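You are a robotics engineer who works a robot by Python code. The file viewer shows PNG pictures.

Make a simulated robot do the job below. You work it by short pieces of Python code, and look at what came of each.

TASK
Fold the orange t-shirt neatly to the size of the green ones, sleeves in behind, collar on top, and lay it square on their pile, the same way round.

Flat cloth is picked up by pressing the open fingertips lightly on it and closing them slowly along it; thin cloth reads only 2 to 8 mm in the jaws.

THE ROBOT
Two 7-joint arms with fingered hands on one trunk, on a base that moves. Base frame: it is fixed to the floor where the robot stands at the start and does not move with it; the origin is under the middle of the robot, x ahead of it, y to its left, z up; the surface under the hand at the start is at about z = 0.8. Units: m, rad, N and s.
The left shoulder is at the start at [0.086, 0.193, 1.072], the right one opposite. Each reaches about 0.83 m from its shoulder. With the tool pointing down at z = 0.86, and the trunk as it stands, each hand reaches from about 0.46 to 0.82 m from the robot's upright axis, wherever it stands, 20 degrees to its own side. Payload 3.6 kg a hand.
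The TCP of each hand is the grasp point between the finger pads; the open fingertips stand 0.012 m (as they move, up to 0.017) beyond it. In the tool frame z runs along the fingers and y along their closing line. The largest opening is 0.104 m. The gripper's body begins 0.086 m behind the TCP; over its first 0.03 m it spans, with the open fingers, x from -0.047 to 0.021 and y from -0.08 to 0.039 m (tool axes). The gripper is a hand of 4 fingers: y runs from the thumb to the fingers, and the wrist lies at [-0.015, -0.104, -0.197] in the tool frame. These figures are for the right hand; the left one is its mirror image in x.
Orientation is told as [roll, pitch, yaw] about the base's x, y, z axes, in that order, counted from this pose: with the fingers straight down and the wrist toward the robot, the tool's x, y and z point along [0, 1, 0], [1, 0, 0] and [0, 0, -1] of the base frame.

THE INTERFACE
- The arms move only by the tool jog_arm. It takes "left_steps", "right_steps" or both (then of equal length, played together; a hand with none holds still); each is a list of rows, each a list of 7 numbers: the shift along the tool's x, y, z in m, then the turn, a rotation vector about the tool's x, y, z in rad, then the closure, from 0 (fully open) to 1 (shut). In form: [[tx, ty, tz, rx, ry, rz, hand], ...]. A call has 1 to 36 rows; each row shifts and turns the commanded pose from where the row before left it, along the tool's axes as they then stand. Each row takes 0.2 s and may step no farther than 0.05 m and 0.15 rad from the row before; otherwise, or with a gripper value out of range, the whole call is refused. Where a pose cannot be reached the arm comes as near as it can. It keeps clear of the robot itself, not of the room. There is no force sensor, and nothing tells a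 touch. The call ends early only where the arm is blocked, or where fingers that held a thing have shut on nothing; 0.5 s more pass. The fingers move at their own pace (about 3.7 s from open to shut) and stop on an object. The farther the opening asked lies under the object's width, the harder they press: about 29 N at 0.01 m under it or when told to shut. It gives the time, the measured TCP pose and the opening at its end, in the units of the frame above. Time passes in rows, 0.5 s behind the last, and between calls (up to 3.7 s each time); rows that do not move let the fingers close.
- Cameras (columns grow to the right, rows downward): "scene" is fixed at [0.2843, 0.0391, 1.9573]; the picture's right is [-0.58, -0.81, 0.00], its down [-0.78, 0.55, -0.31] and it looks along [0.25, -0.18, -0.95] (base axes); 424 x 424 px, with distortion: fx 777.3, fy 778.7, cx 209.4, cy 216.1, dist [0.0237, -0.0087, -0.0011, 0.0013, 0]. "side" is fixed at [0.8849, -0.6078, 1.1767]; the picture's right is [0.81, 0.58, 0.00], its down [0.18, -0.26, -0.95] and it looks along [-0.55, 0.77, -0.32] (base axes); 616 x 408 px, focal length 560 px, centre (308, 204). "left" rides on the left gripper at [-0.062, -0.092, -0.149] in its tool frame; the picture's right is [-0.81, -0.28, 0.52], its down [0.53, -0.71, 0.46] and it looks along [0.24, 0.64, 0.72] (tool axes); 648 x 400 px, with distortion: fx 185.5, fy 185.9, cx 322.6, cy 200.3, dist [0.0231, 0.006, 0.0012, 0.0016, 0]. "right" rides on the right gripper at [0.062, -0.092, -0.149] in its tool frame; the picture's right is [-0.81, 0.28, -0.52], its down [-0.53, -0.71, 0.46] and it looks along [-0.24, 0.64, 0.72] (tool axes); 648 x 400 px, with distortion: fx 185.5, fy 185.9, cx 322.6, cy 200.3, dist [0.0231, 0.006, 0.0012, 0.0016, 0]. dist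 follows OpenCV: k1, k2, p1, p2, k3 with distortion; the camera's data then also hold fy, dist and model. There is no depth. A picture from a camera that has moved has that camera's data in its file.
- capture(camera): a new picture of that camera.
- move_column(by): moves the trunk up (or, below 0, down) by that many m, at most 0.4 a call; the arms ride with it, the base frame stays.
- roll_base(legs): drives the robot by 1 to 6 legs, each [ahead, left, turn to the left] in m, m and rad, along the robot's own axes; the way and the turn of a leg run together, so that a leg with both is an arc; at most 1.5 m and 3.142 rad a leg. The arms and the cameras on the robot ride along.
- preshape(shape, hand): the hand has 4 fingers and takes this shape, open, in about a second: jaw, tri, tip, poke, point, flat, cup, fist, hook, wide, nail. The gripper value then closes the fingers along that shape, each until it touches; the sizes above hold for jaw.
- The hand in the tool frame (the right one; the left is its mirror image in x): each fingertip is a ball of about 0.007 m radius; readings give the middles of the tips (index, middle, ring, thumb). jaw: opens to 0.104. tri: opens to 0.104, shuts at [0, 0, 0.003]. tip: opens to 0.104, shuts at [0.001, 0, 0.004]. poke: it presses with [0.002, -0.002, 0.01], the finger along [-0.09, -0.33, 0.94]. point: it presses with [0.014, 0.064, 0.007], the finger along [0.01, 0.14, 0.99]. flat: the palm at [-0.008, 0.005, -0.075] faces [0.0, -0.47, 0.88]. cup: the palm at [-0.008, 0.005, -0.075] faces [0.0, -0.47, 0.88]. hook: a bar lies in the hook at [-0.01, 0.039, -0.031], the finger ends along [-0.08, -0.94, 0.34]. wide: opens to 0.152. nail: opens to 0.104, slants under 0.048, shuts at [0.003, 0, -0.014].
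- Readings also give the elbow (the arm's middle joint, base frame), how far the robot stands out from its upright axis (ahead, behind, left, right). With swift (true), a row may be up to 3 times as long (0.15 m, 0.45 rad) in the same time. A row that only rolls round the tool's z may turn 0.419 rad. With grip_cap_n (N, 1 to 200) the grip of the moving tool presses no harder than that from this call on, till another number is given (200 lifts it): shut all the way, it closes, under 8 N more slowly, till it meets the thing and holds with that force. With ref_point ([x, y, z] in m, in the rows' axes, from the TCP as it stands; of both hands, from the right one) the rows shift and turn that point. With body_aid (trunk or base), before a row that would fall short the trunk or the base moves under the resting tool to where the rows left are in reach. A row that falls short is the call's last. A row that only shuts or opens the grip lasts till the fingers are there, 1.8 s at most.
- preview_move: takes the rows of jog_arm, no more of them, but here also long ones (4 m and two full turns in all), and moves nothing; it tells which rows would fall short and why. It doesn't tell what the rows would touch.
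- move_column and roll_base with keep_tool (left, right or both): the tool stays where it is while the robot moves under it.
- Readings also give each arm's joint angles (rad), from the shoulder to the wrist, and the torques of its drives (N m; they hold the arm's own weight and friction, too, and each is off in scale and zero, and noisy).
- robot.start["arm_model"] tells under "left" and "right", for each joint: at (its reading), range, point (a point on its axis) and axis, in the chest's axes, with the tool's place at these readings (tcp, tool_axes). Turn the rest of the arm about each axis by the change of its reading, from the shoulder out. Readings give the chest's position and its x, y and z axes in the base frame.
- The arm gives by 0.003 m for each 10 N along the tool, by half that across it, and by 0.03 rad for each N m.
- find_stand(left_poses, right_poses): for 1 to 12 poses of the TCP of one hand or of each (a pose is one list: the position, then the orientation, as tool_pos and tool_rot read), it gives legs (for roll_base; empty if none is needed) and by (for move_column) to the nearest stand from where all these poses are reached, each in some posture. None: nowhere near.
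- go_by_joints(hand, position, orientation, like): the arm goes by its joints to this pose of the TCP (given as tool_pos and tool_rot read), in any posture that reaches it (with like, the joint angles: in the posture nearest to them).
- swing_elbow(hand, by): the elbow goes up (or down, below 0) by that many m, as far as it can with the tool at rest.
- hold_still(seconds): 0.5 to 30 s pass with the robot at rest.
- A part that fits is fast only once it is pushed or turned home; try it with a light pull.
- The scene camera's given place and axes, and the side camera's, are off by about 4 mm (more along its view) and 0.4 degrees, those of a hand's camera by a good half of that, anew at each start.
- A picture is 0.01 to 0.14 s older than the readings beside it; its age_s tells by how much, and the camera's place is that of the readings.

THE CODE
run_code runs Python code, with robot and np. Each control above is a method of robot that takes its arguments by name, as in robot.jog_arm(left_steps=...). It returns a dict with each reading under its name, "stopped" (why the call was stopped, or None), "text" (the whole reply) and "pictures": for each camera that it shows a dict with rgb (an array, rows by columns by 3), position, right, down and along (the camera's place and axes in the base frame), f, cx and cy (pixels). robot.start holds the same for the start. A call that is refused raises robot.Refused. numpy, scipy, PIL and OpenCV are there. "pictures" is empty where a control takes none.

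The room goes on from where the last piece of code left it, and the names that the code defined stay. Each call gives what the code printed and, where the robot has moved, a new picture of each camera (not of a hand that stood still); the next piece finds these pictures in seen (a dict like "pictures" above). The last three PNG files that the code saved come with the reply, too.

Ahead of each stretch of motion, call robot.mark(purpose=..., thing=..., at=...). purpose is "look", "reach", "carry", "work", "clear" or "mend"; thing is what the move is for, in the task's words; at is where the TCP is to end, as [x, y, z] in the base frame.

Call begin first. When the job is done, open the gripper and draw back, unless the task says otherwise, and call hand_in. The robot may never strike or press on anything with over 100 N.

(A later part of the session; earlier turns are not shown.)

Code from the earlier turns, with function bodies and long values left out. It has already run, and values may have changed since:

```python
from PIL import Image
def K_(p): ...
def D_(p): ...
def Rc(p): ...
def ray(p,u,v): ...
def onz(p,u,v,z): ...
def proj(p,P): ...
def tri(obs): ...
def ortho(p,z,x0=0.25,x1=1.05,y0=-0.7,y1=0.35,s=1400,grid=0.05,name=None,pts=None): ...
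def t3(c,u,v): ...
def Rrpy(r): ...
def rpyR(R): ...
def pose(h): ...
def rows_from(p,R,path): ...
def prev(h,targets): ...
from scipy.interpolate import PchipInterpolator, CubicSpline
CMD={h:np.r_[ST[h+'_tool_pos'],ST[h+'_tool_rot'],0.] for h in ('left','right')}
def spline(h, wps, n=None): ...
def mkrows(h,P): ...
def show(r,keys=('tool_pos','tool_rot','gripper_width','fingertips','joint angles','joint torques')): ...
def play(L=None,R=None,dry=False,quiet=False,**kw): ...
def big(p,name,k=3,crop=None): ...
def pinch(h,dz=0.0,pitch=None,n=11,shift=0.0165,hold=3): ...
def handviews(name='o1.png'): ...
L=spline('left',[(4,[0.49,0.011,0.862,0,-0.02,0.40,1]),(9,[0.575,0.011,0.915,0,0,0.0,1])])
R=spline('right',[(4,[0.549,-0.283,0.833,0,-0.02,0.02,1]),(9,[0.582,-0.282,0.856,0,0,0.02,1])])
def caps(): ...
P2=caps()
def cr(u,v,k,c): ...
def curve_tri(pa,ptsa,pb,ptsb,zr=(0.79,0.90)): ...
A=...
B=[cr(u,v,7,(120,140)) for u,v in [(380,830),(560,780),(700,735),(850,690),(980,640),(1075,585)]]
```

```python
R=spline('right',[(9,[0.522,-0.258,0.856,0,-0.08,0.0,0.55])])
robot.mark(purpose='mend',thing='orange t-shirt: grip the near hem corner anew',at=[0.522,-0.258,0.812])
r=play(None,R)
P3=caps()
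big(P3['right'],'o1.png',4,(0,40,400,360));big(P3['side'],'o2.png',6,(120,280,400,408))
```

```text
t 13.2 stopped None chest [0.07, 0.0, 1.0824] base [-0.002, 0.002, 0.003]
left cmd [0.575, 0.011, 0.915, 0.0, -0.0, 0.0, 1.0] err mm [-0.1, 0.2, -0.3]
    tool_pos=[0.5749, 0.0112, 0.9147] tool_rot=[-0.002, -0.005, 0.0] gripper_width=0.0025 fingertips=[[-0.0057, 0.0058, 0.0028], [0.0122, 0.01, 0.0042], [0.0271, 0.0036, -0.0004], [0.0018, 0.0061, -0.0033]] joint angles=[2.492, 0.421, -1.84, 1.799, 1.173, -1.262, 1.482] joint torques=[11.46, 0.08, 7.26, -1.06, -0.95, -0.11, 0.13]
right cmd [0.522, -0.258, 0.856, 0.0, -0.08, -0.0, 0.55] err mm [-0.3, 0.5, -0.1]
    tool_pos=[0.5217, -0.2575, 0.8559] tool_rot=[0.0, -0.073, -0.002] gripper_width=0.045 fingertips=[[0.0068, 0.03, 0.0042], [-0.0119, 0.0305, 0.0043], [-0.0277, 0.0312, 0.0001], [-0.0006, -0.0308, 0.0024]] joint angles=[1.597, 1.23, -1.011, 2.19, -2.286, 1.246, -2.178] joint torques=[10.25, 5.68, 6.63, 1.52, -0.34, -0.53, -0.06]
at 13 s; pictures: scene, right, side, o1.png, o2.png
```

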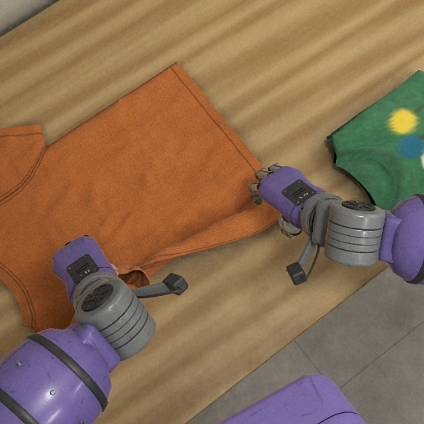

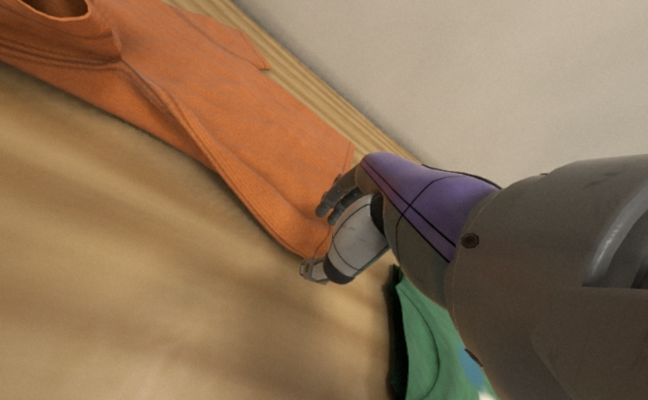

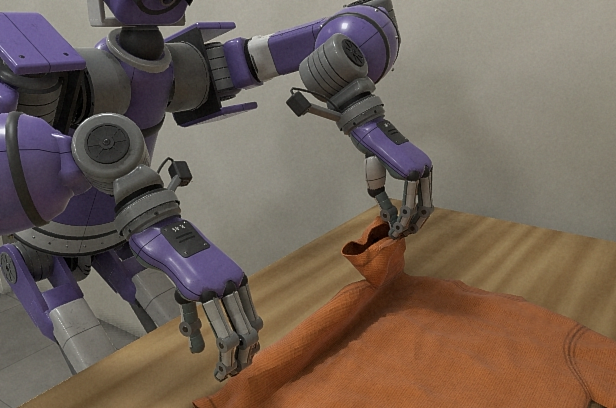

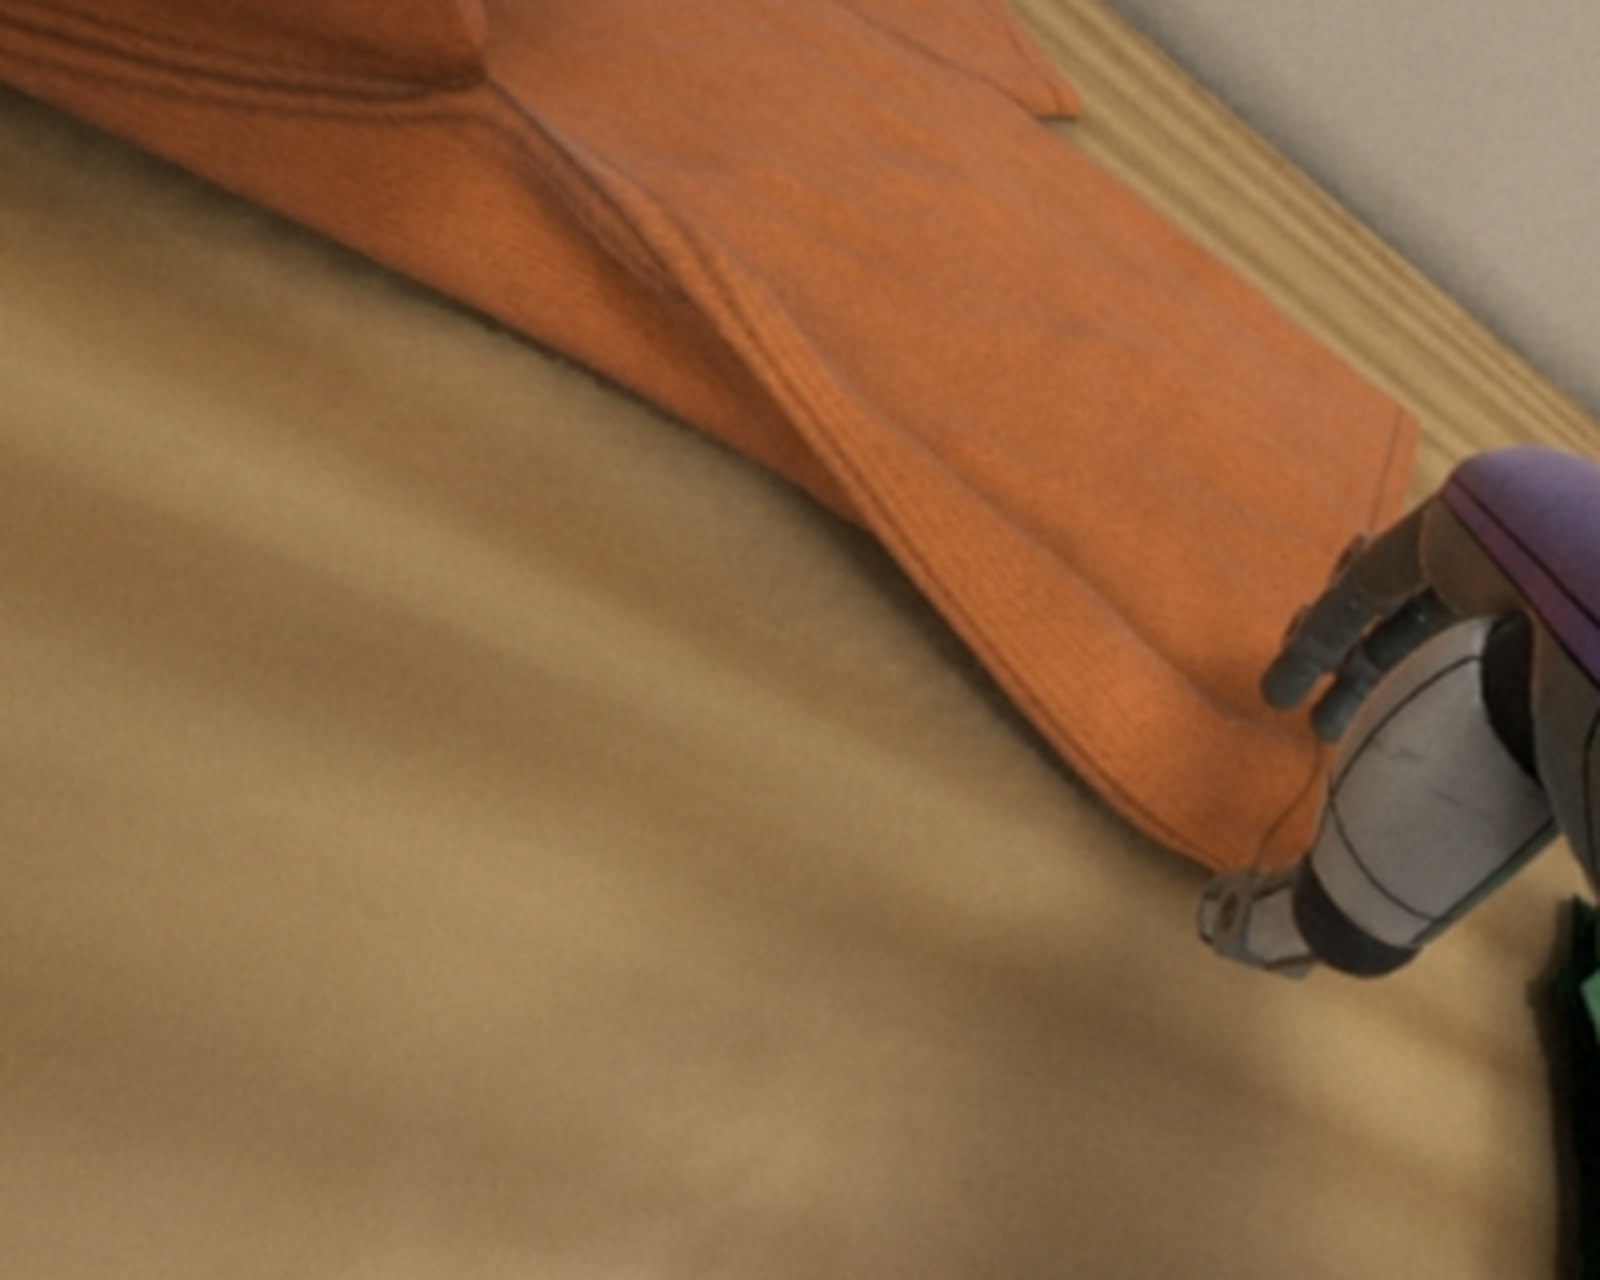

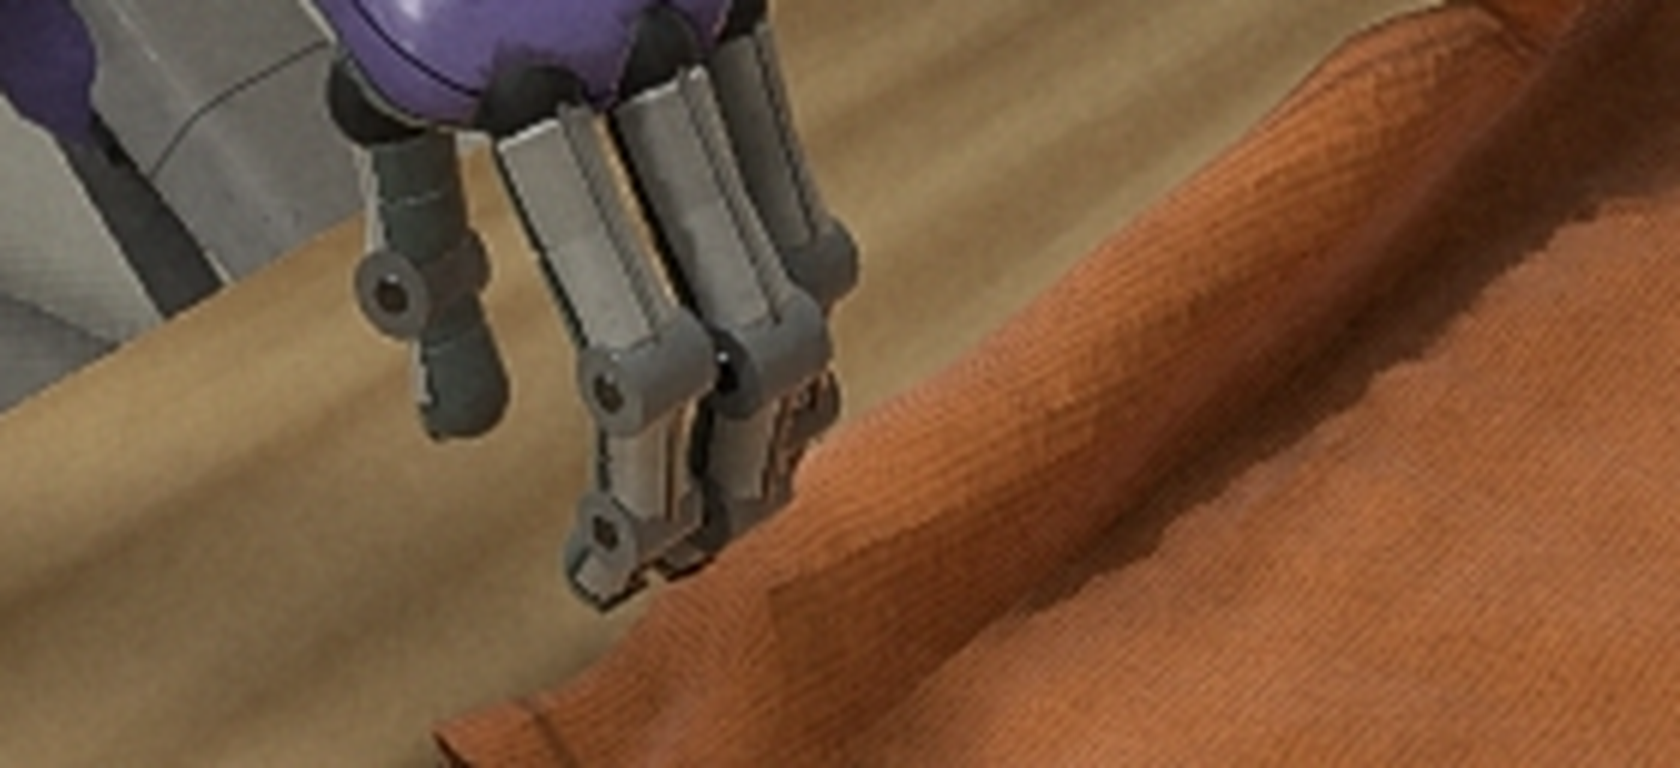

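```python
B=[cr(u,v,4,(0,40)) for u,v in [(700,310),(770,400),(875,538),(960,640),(1050,745),(1130,822),(1180,855),(1215,870)]]
curve_tri(P2['right'],A,P3['right'],B)
C=[cr(u,v,4,(0,40)) for u,v in [(600,480),(760,600),(900,700),(1000,785),(1100,830),(1190,845)]]
Cs=[cr(u,v,6,(120,280)) for u,v in [(560,690),(620,640),(680,585),(800,465),(930,365),(1070,270),(1240,140)]]
print('crest');curve_tri(P2['right'],C,P3['side'],Cs)
```

```text
[ 0.5474 -0.1166  0.843 ] 0.11
[ 0.5374 -0.1485  0.833 ] 0.13
[ 0.5307 -0.1785  0.8225] 0.03
[ 0.525  -0.2036  0.8145] 0.08
[ 0.5187 -0.2309  0.811 ] 0.15
[ 0.5182 -0.2437  0.808 ] 0.1
[ 0.5189 -0.2636  0.807 ] 0.11
[ 0.5136 -0.2723  0.8135] 8.66
[ 0.5078 -0.2801  0.822 ] 18.9
crest
[ 0.5592 -0.14    0.8585] 0.2
[ 0.5565 -0.1701  0.854 ] 0.13
[ 0.5538 -0.2003  0.852 ] 0.1
[ 0.5503 -0.2255  0.848 ] 0.08
[ 0.5525 -0.2483  0.848 ] 0.08
[ 0.5584 -0.2674  0.851 ] 0.02
at 13 s; pictures: none, as the robot has not moved
```

```python
def tipoff(c,which):
    # tip middle in tool frame for closure c (y,z)
    y=0.0595-0.052*c
    return np.array([0,-y,0.0027]) if which=='thumb' else np.array([0,y,0.004])
def at_tip(p,rpy,c,which):
    return np.r_[np.array(p)-Rrpy(rpy)@tipoff(c,which),rpy,c]
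o=[0,-0.4,0]
R=spline('right',[(6,at_tip([0.498,-0.19,0.822],o,0.3,'thumb')),(8,at_tip([0.508,-0.183,0.8095],o,0.3,'thumb')),(12,at_tip([0.541,-0.192,0.809],o,0.3,'thumb')),(17,at_tip([0.539,-0.248,0.811],o,0.3,'thumb'))])
for q in R: print(np.round(q[:3]+Rrpy(q[3:6])@tipoff(q[6],'thumb'),4),np.round(q[:3]+Rrpy(q[3:6])@tipoff(q[6],'f'),4))
play(None,R,dry=True)
```

```text
[ 0.49   -0.254   0.8498] [ 0.5559 -0.254   0.8551]
[ 0.4898 -0.2438  0.847 ] [ 0.5597 -0.2438  0.8565]
[ 0.4909 -0.2297  0.8426] [ 0.5641 -0.2297  0.8578]
[ 0.4928 -0.2144  0.8367] [ 0.5689 -0.2144  0.8586]
[ 0.4954 -0.2003  0.8298] [ 0.574  -0.2003  0.858 ]
[ 0.498 -0.19   0.822] [ 0.5794 -0.19    0.855 ]
[ 0.5024 -0.185   0.815 ] [ 0.5835 -0.185   0.8486]
[ 0.508  -0.183   0.8095] [ 0.5894 -0.183   0.8425]
[ 0.5161 -0.1818  0.8068] [ 0.5977 -0.1818  0.8394]
[ 0.5256 -0.1819  0.8065] [ 0.6071 -0.1819  0.8391]
[ 0.5345 -0.1848  0.8076] [ 0.616  -0.1848  0.8403]
[ 0.541 -0.192  0.809] [ 0.6224 -0.192   0.842 ]
[ 0.5438 -0.2041  0.81  ] [ 0.6251 -0.2041  0.8432]
[ 0.5437 -0.2187  0.8106] [ 0.625  -0.2187  0.8438]
[ 0.542  -0.233   0.8109] [ 0.6233 -0.233   0.844 ]
[ 0.54   -0.2437  0.811 ] [ 0.6213 -0.2437  0.844 ]
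[ 0.539 -0.248  0.811] [ 0.6204 -0.248   0.844 ]
right_steps 17 max step 0.0158 0.074
right hand would fall short: row 6, 7 (row 6: joint 5 at its end (1 is at the shoulder); short by 0.005 m and 0.017 rad; another posture of the arm reaches the last pose; with body_aid the robot looks for a place from which the rows are in reach)
right fingertips at the last pose, as now bent (base frame): [[0.607, -0.242, 0.838], [0.607, -0.259, 0.838], [0.607, -0.276, 0.842], [0.551, -0.249, 0.815]]
at 13 s; pictures: scene, side
```

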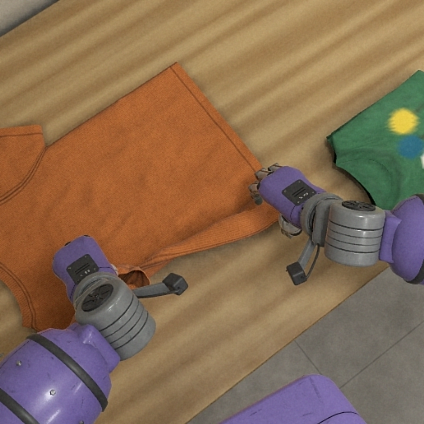

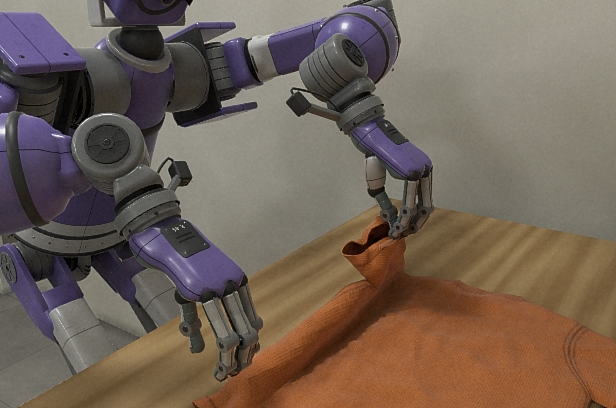

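```python
def spline(h,wps,n=None):
    t=[0]+[w[0] for w in wps]; v=np.array([CMD[h]]+[w[1] for w in wps],float)
    n=n or t[-1]; tt=np.minimum(np.arange(1,n+1),t[-1])
    # shape-preserving, with zero end speeds
    a=PchipInterpolator([-1]+t+[t[-1]+1],np.vstack([v[:1],v,v[-1:]])[:,:6])(tt)
    return np.c_[a,np.interp(tt,t,v[:,6])]
for o in ([0,-0.32,0],[0,-0.4,0.25],[0,-0.4,-0.2]):
    R=spline('right',[(6,at_tip([0.498,-0.19,0.822],o,0.3,'thumb')),(8,at_tip([0.508,-0.183,0.8095],o,0.3,'thumb')),(12,at_tip([0.541,-0.192,0.809],o,0.3,'thumb')),(17,at_tip([0.539,-0.248,0.811],o,0.3,'thumb'))])
    print(o);play(None,R,dry=True)
```

```text
[0, -0.32, 0]
right_steps 17 max step 0.0165 0.058
every row is in reach
right fingertips at the last pose, as now bent (base frame): [[0.61, -0.242, 0.833], [0.61, -0.259, 0.833], [0.609, -0.276, 0.837], [0.551, -0.249, 0.814]]
[0, -0.4, 0.25]
right_steps 17 max step 0.0185 0.098
every row is in reach
right fingertips at the last pose, as now bent (base frame): [[0.604, -0.225, 0.838], [0.608, -0.242, 0.838], [0.612, -0.258, 0.842], [0.551, -0.246, 0.815]]
[0, -0.4, -0.2]
right_steps 17 max step 0.0157 0.091
every row is in reach
right fingertips at the last pose, as now bent (base frame): [[0.607, -0.256, 0.838], [0.604, -0.272, 0.838], [0.6, -0.289, 0.842], [0.551, -0.251, 0.815]]
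at 13 s; pictures: scene, side
```

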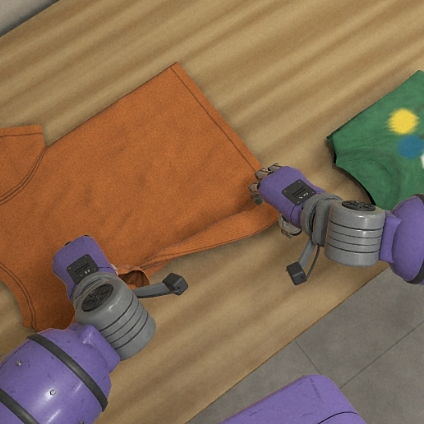

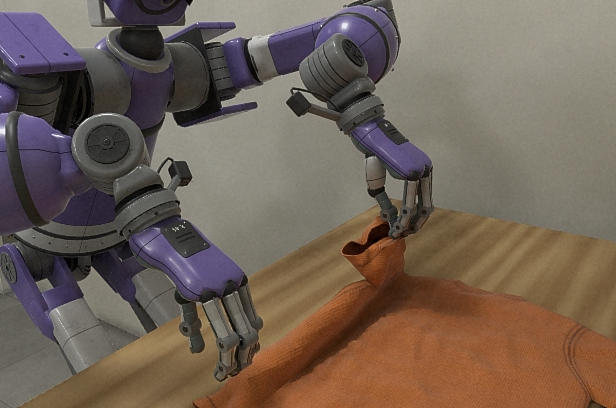

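```python
o=[0,-0.32,0]
R=spline('right',[(6,at_tip([0.498,-0.19,0.822],o,0.3,'thumb')),(8,at_tip([0.508,-0.183,0.8095],o,0.3,'thumb')),(12,at_tip([0.541,-0.192,0.809],o,0.3,'thumb')),(17,at_tip([0.539,-0.248,0.811],o,0.3,'thumb'))])
r=play(None,R)
P3=caps()
big(P3['right'],'o1.png',5,(120,100,420,360));big(P3['side'],'o2.png',6,(120,280,400,408));big(P3['left'],'o3.png',4,(380,40,648,300))
```

```text
t 17.1 stopped None chest [0.0698, -0.0, 1.083] base [-0.002, 0.002, 0.003]
left cmd [0.575, 0.011, 0.915, 0.0, -0.0, 0.0, 1.0] err mm [-0.2, 0.3, -0.2]
    tool_pos=[0.5748, 0.0113, 0.9148] tool_rot=[-0.002, -0.005, 0.0] gripper_width=0.0025 fingertips=[[-0.0057, 0.0058, 0.0028], [0.0122, 0.01, 0.0042], [0.0271, 0.0036, -0.0004], [0.0018, 0.0061, -0.0033]] joint angles=[2.491, 0.421, -1.84, 1.799, 1.171, -1.262, 1.484] joint torques=[11.51, 0.28, 7.35, -0.5, -0.91, -0.13, 0.06]
right cmd [0.5798, -0.248, 0.8274, 0.0, -0.32, 0.0, 0.3] err mm [-0.1, -0.6, -0.6]
    tool_pos=[0.5797, -0.2486, 0.8268] tool_rot=[0.0, -0.319, 0.0] gripper_width=0.0719 fingertips=[[0.0065, 0.043, 0.0037], [-0.0115, 0.0421, 0.0037], [-0.0281, 0.0429, -0.0002], [0.0003, -0.044, 0.0021]] joint angles=[1.492, 1.152, -1.086, 2.093, -2.702, 1.018, -2.018] joint torques=[10.99, 6.08, 6.5, 2.71, -0.48, -0.39, 0.0]
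at 17 s; pictures: scene, right, side, o1.png, o2.png, o3.png
```

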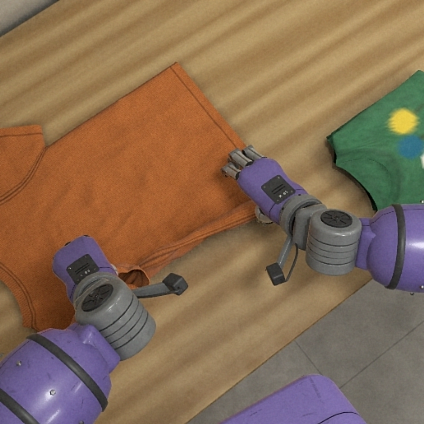

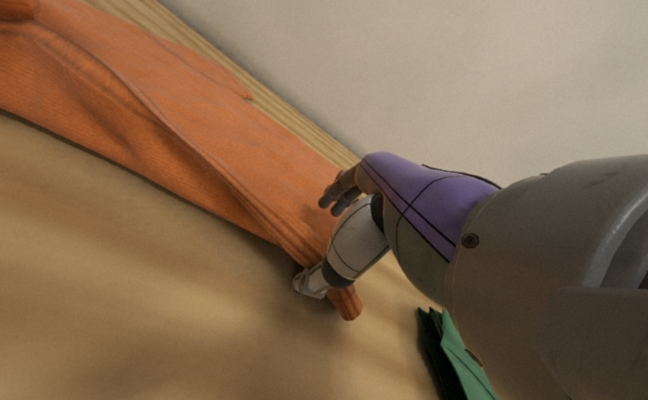

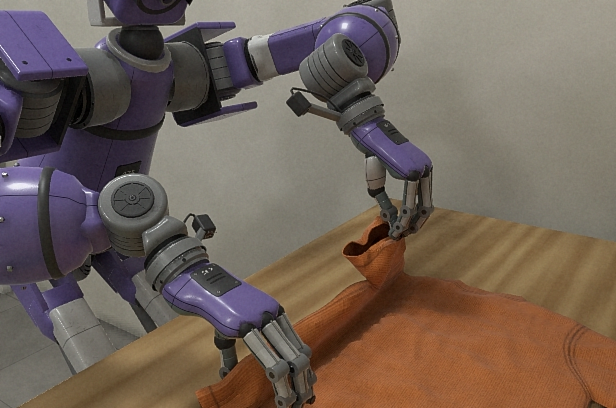

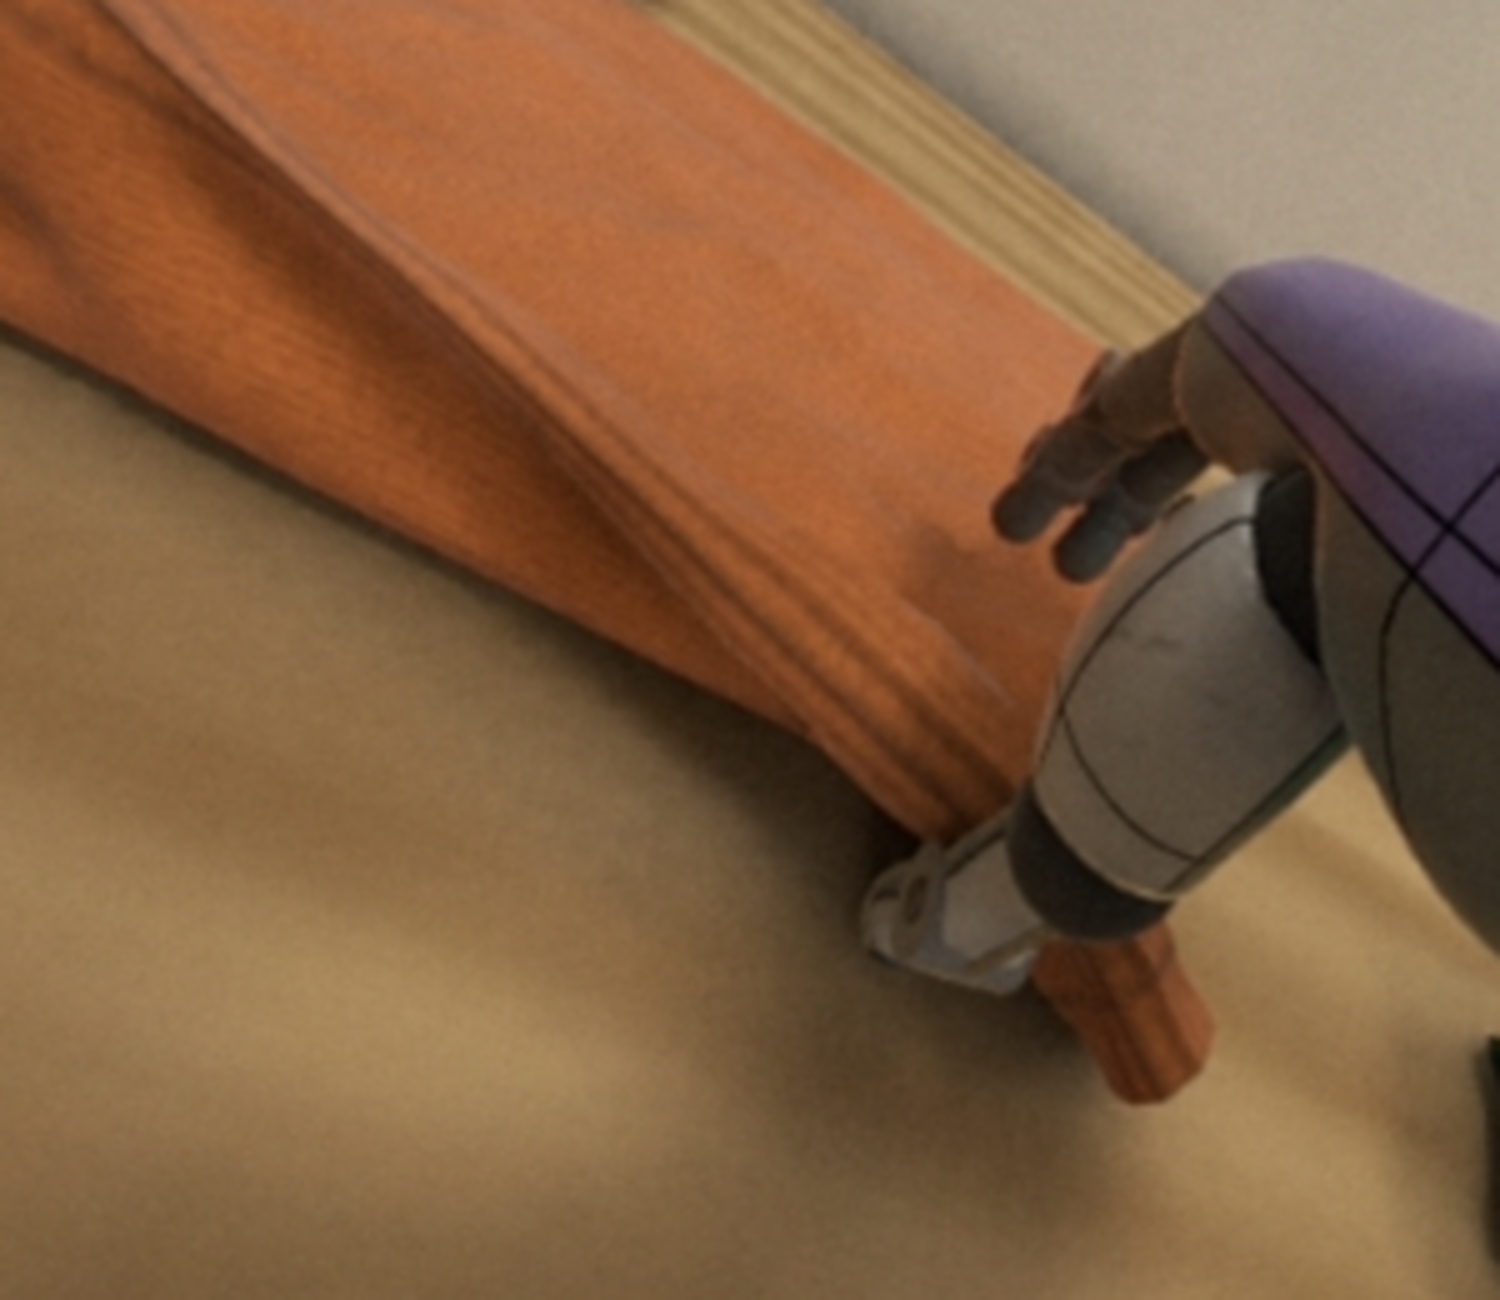

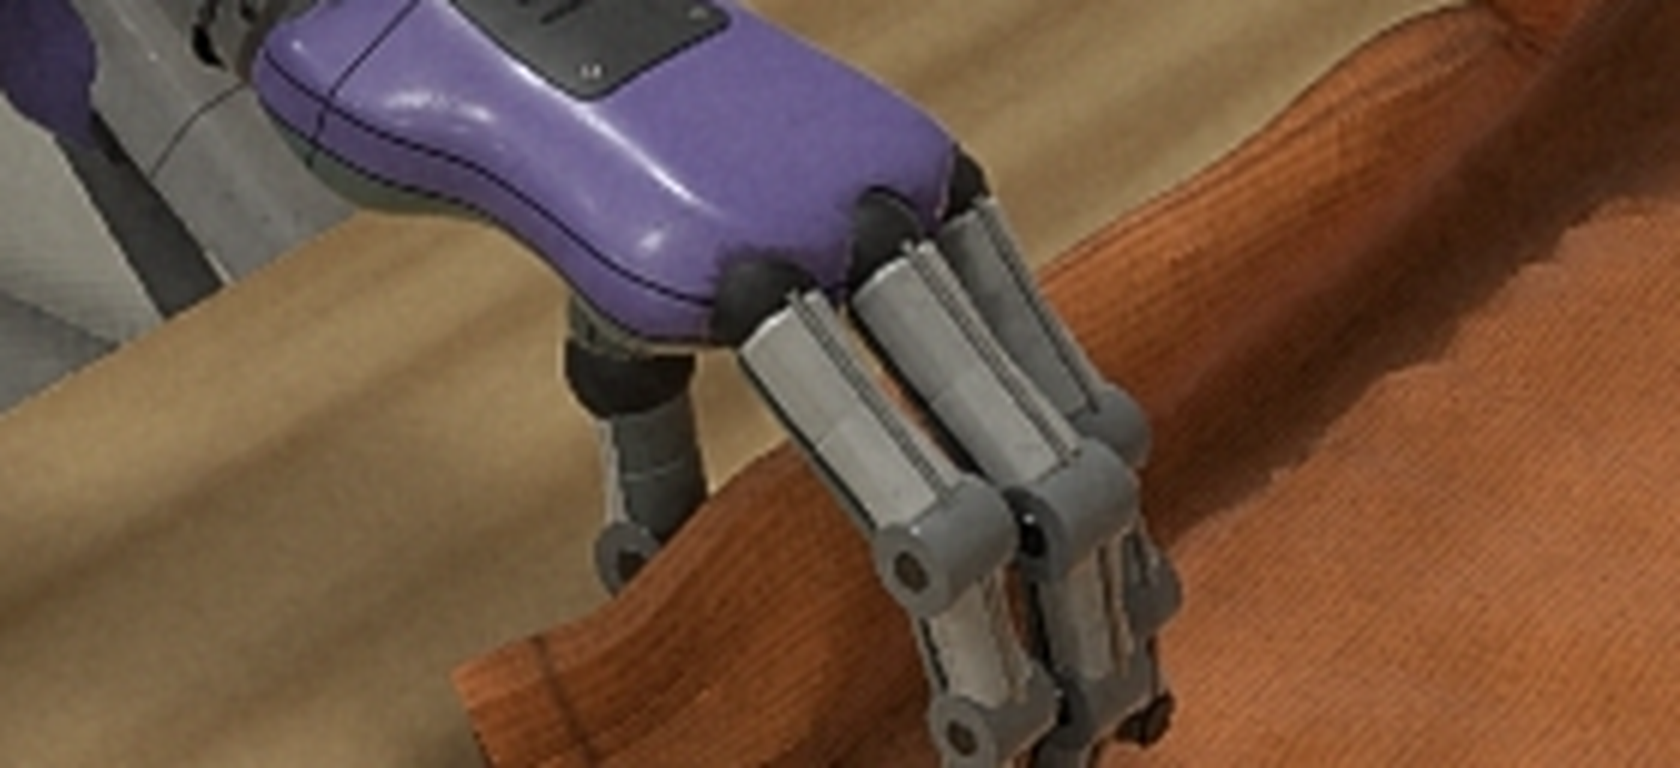

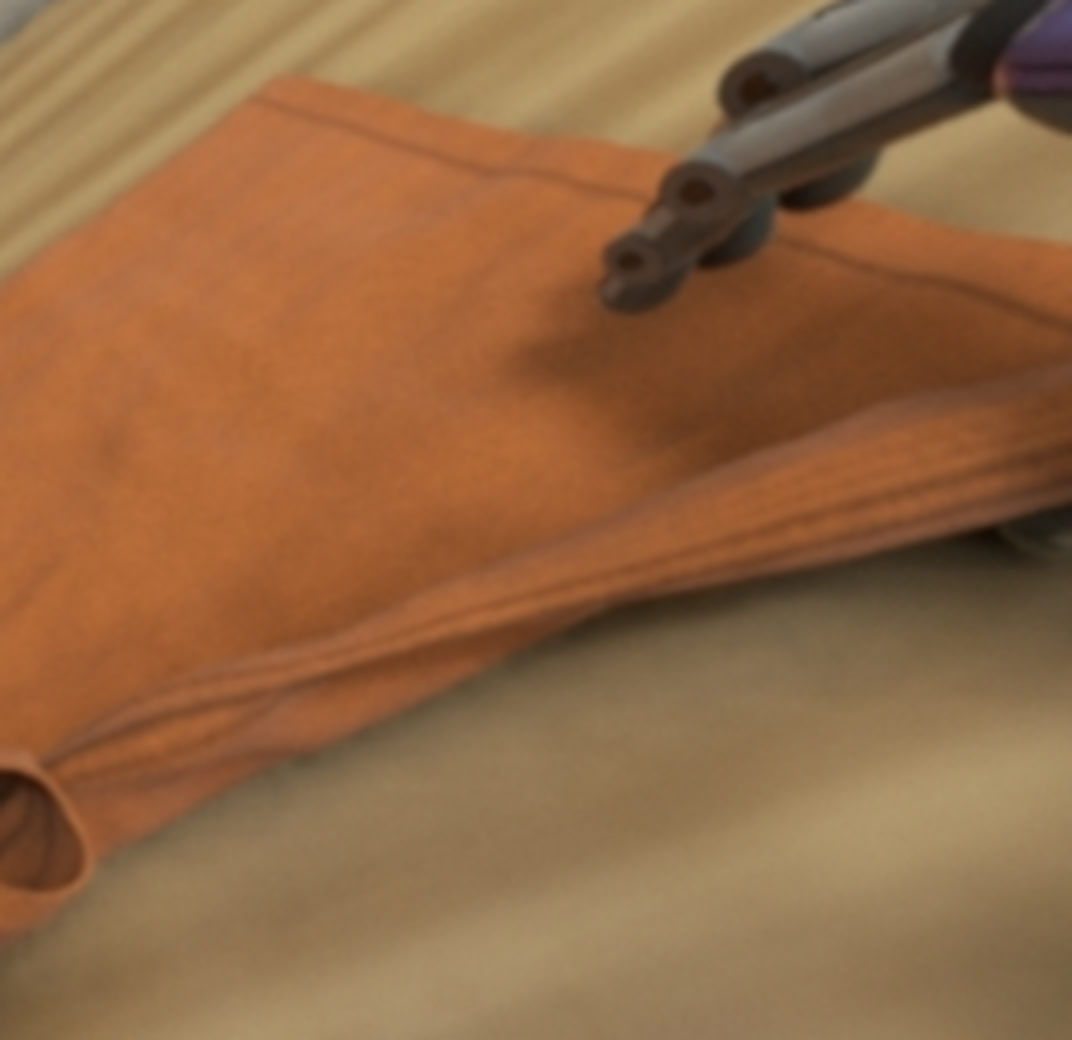

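```python
o=[0,-0.28,0]
P=[]
for i in range(1,17):
    s=min(1,i/14); c=0.3+0.7*s
    P.append(at_tip([0.539+0.011*s,-0.248-0.004*s,0.811+0.009*s],[0,-0.32+0.06*s,0],c,'thumb'))
r=play(None,np.array(P),grip_cap_n=12)
P3=caps()
big(P3['right'],'o1.png',5,(120,100,420,360));big(P3['side'],'o2.png',6,(120,280,400,408))
```

```text
t 20.8 stopped None chest [0.0699, -0.0, 1.083] base [-0.002, 0.002, 0.003]
left cmd [0.575, 0.011, 0.915, 0.0, -0.0, 0.0, 1.0] err mm [-0.1, 0.2, -0.3]
    tool_pos=[0.5749, 0.0112, 0.9147] tool_rot=[-0.002, -0.005, 0.0] gripper_width=0.0025 fingertips=[[-0.0057, 0.0058, 0.0028], [0.0122, 0.01, 0.0042], [0.0271, 0.0036, -0.0004], [0.0018, 0.0061, -0.0033]] joint angles=[2.491, 0.421, -1.84, 1.799, 1.171, -1.262, 1.484] joint torques=[11.53, 0.29, 7.53, -1.12, -0.9, -0.13, 0.13]
right cmd [0.5566, -0.252, 0.8245, 0.0, -0.26, 0.0, 1.0] err mm [0.0, -0.4, -0.1]
    tool_pos=[0.5566, -0.2524, 0.8244] tool_rot=[0.005, -0.26, 0.0] gripper_width=0.0 fingertips=[[0.0065, 0.0037, 0.004], [-0.011, 0.0028, 0.0035], [-0.0284, -0.0004, 0.0002], [0.0006, -0.0112, 0.0044]] joint angles=[1.491, 1.201, -1.082, 2.149, -2.627, 1.047, -2.03] joint torques=[10.79, 5.83, 6.46, 2.64, -0.51, -0.58, -0.05]
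at 21 s; pictures: scene, right, side, o1.png, o2.png
```

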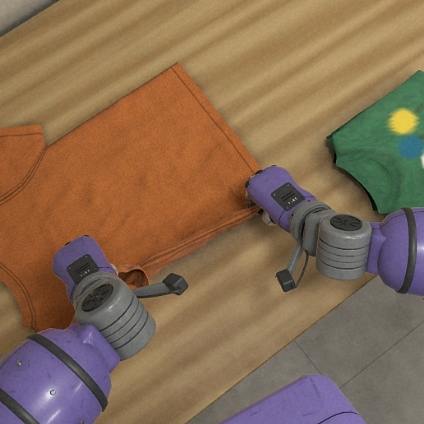

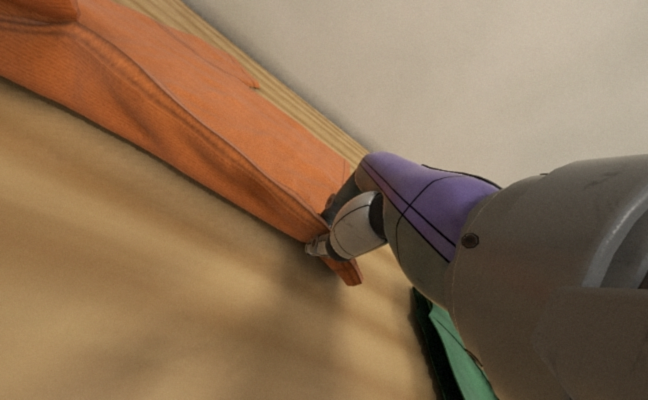

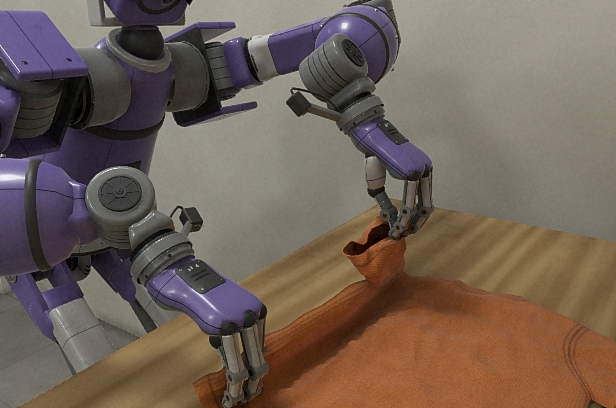

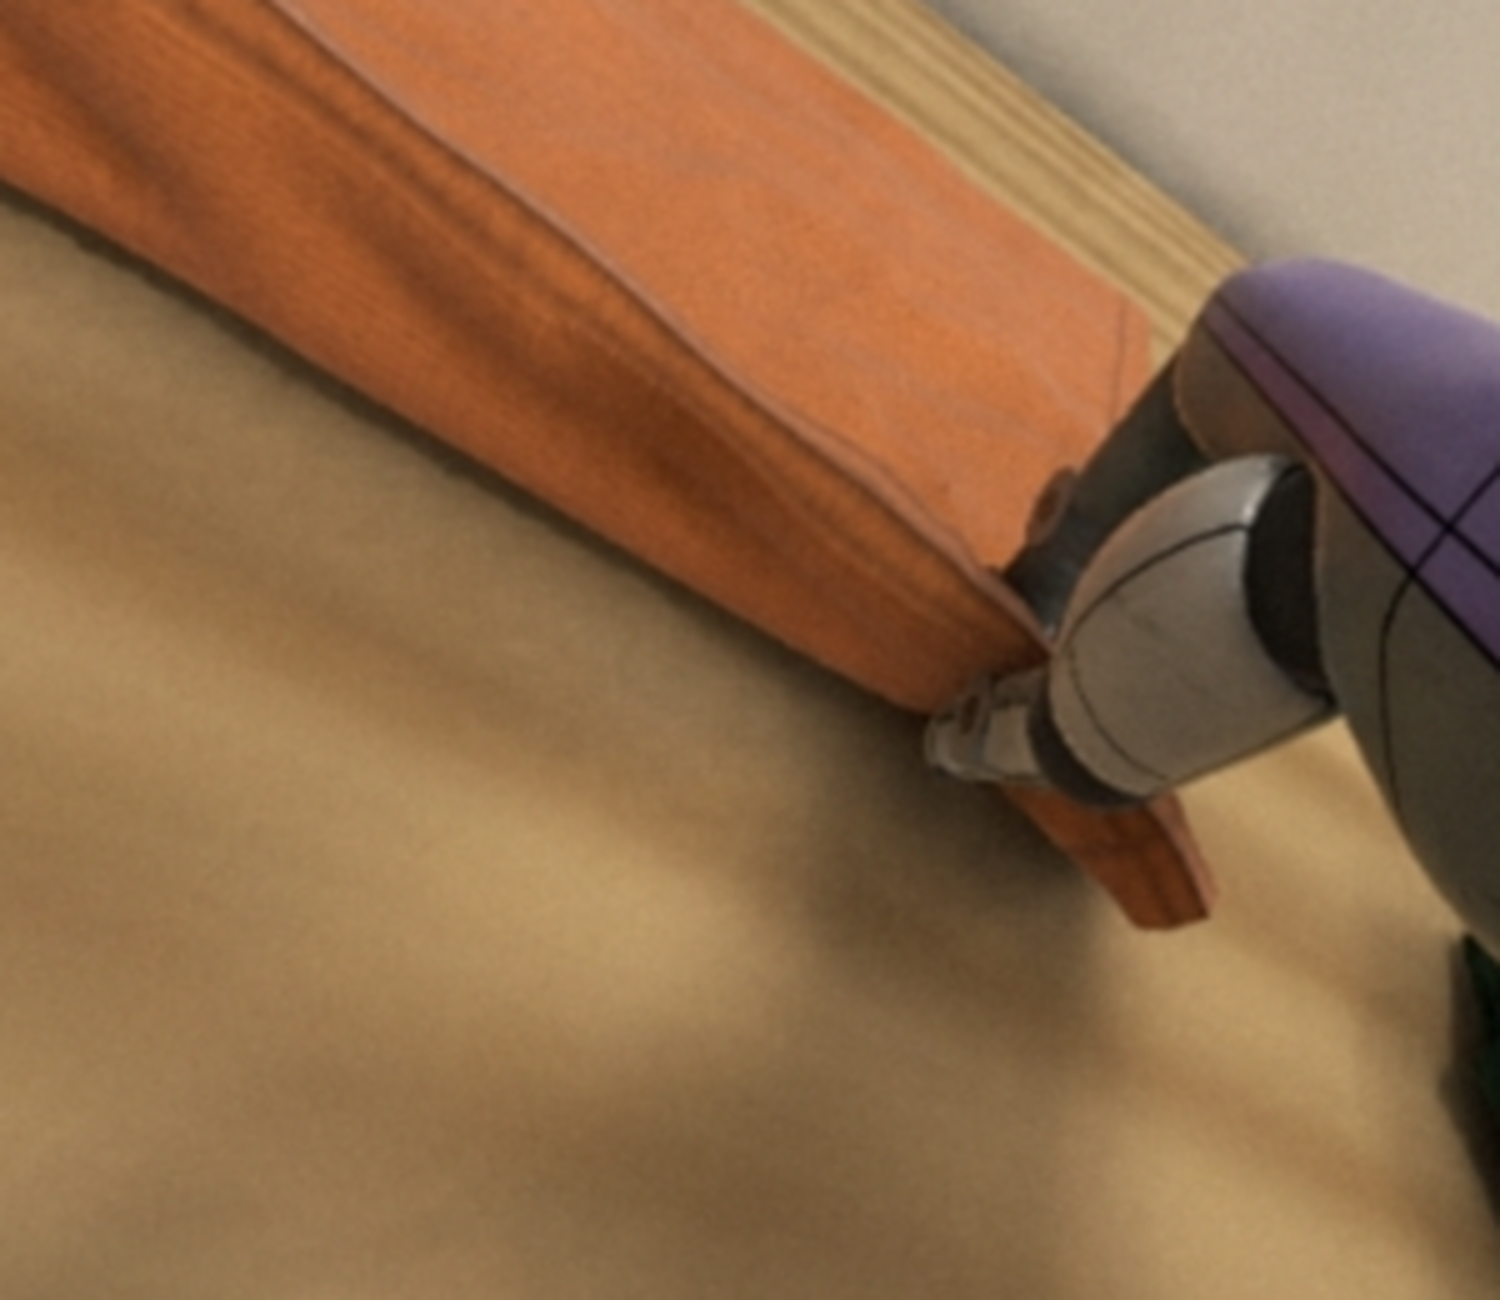

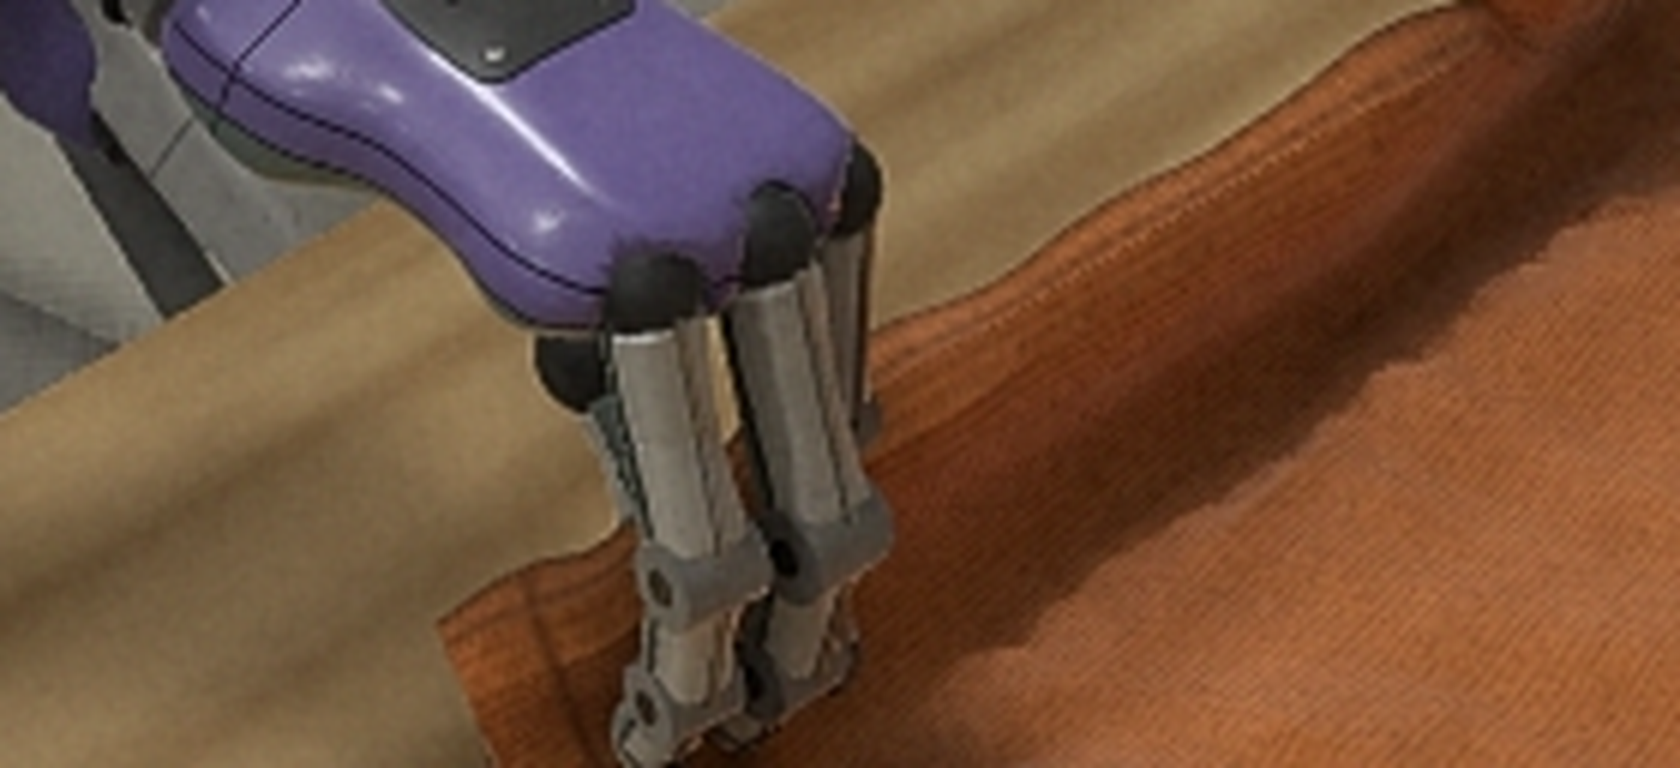

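```python
L=spline('left',[(5,[0.605,0.011,0.908,0,0.03,-0.12,1]),(10,[0.665,0.010,0.872,0,0.12,-0.38,1]),(15,[0.698,0.008,0.832,0,0.2,-0.5,1])])
R=spline('right',[(5,[0.58,-0.253,0.846,0,0.0,0.0,1]),(10,[0.606,-0.254,0.842,0,0.28,0.0,1]),(15,[0.622,-0.254,0.828,0,0.5,0.0,1])])
play(L,R,dry=True)
```

```text
left_steps 15 max step 0.0161 0.065
right_steps 15 max step 0.0086 0.069
every row is in reach
left fingertips at the last pose, as now bent (base frame): [[0.699, 0.0, 0.828], [0.711, 0.014, 0.826], [0.714, 0.03, 0.831], [0.704, 0.006, 0.833]]
right fingertips at the last pose, as now bent (base frame): [[0.623, -0.248, 0.823], [0.622, -0.265, 0.823], [0.622, -0.282, 0.828], [0.611, -0.254, 0.829]]
at 21 s; pictures: scene, side
```

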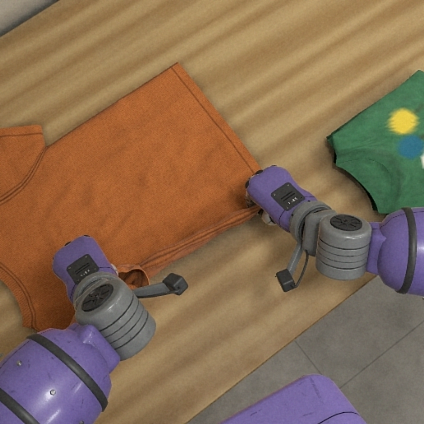

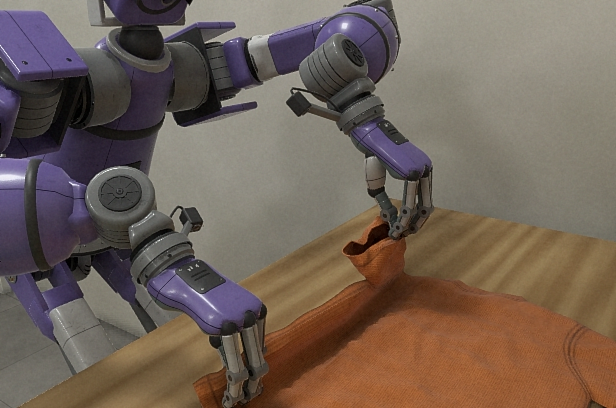

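```python
robot.mark(purpose='work',thing='orange t-shirt: fold near side and sleeve in',at=[0.698,0.008,0.832])
r=play(L,R)
P4=caps()
def tri_ortho(P,z,x0,x1,y0,y1,s,name,cams=('scene','left','right'),grid=0.05,vert=True):
    ims=[ortho(P[c],z,x0,x1,y0,y1,s=s,grid=grid) for c in cams]
    Image.fromarray(np.vstack(ims) if vert else np.hstack(ims)).save(name)
tri_ortho(P4,0.808,0.52,0.88,-0.36,0.2,1800,'o1.png',grid=0.02)
big(P4['side'],'o2.png',3,(120,150,616,408))
```

```text
t 24.6 stopped None chest [0.0699, 0.0001, 1.0832] base [-0.002, 0.002, 0.003]
left cmd [0.698, 0.008, 0.832, 0.0, 0.2, -0.5, 1.0] err mm [-0.1, 0.6, 0.0]
    tool_pos=[0.6979, 0.0086, 0.832] tool_rot=[0.002, 0.201, -0.501] gripper_width=0.0025 fingertips=[[-0.0057, 0.0058, 0.0028], [0.0122, 0.01, 0.0042], [0.0271, 0.0036, -0.0004], [0.0009, 0.0071, -0.0024]] joint angles=[2.168, 0.103, -1.703, 0.73, 1.607, -1.042, 0.141] joint torques=[13.85, -0.06, 5.05, -0.35, 0.02, 0.19, 0.07]
right cmd [0.622, -0.254, 0.828, 0.0, 0.5, 0.0, 1.0] err mm [-0.5, 0.0, -0.1]
    tool_pos=[0.6215, -0.254, 0.8279] tool_rot=[0.002, 0.499, 0.004] gripper_width=0.0 fingertips=[[0.0068, 0.0028, 0.0036], [-0.0112, 0.0021, 0.004], [-0.0284, -0.0004, 0.0002], [-0.0007, -0.0098, 0.0042]] joint angles=[1.929, 0.63, -1.164, 1.089, -1.922, 1.573, -2.749] joint torques=[18.18, 2.54, 5.41, 3.16, -0.04, -0.34, 0.02]
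at 25 s; pictures: scene, right, left, side, o1.png, o2.png
```

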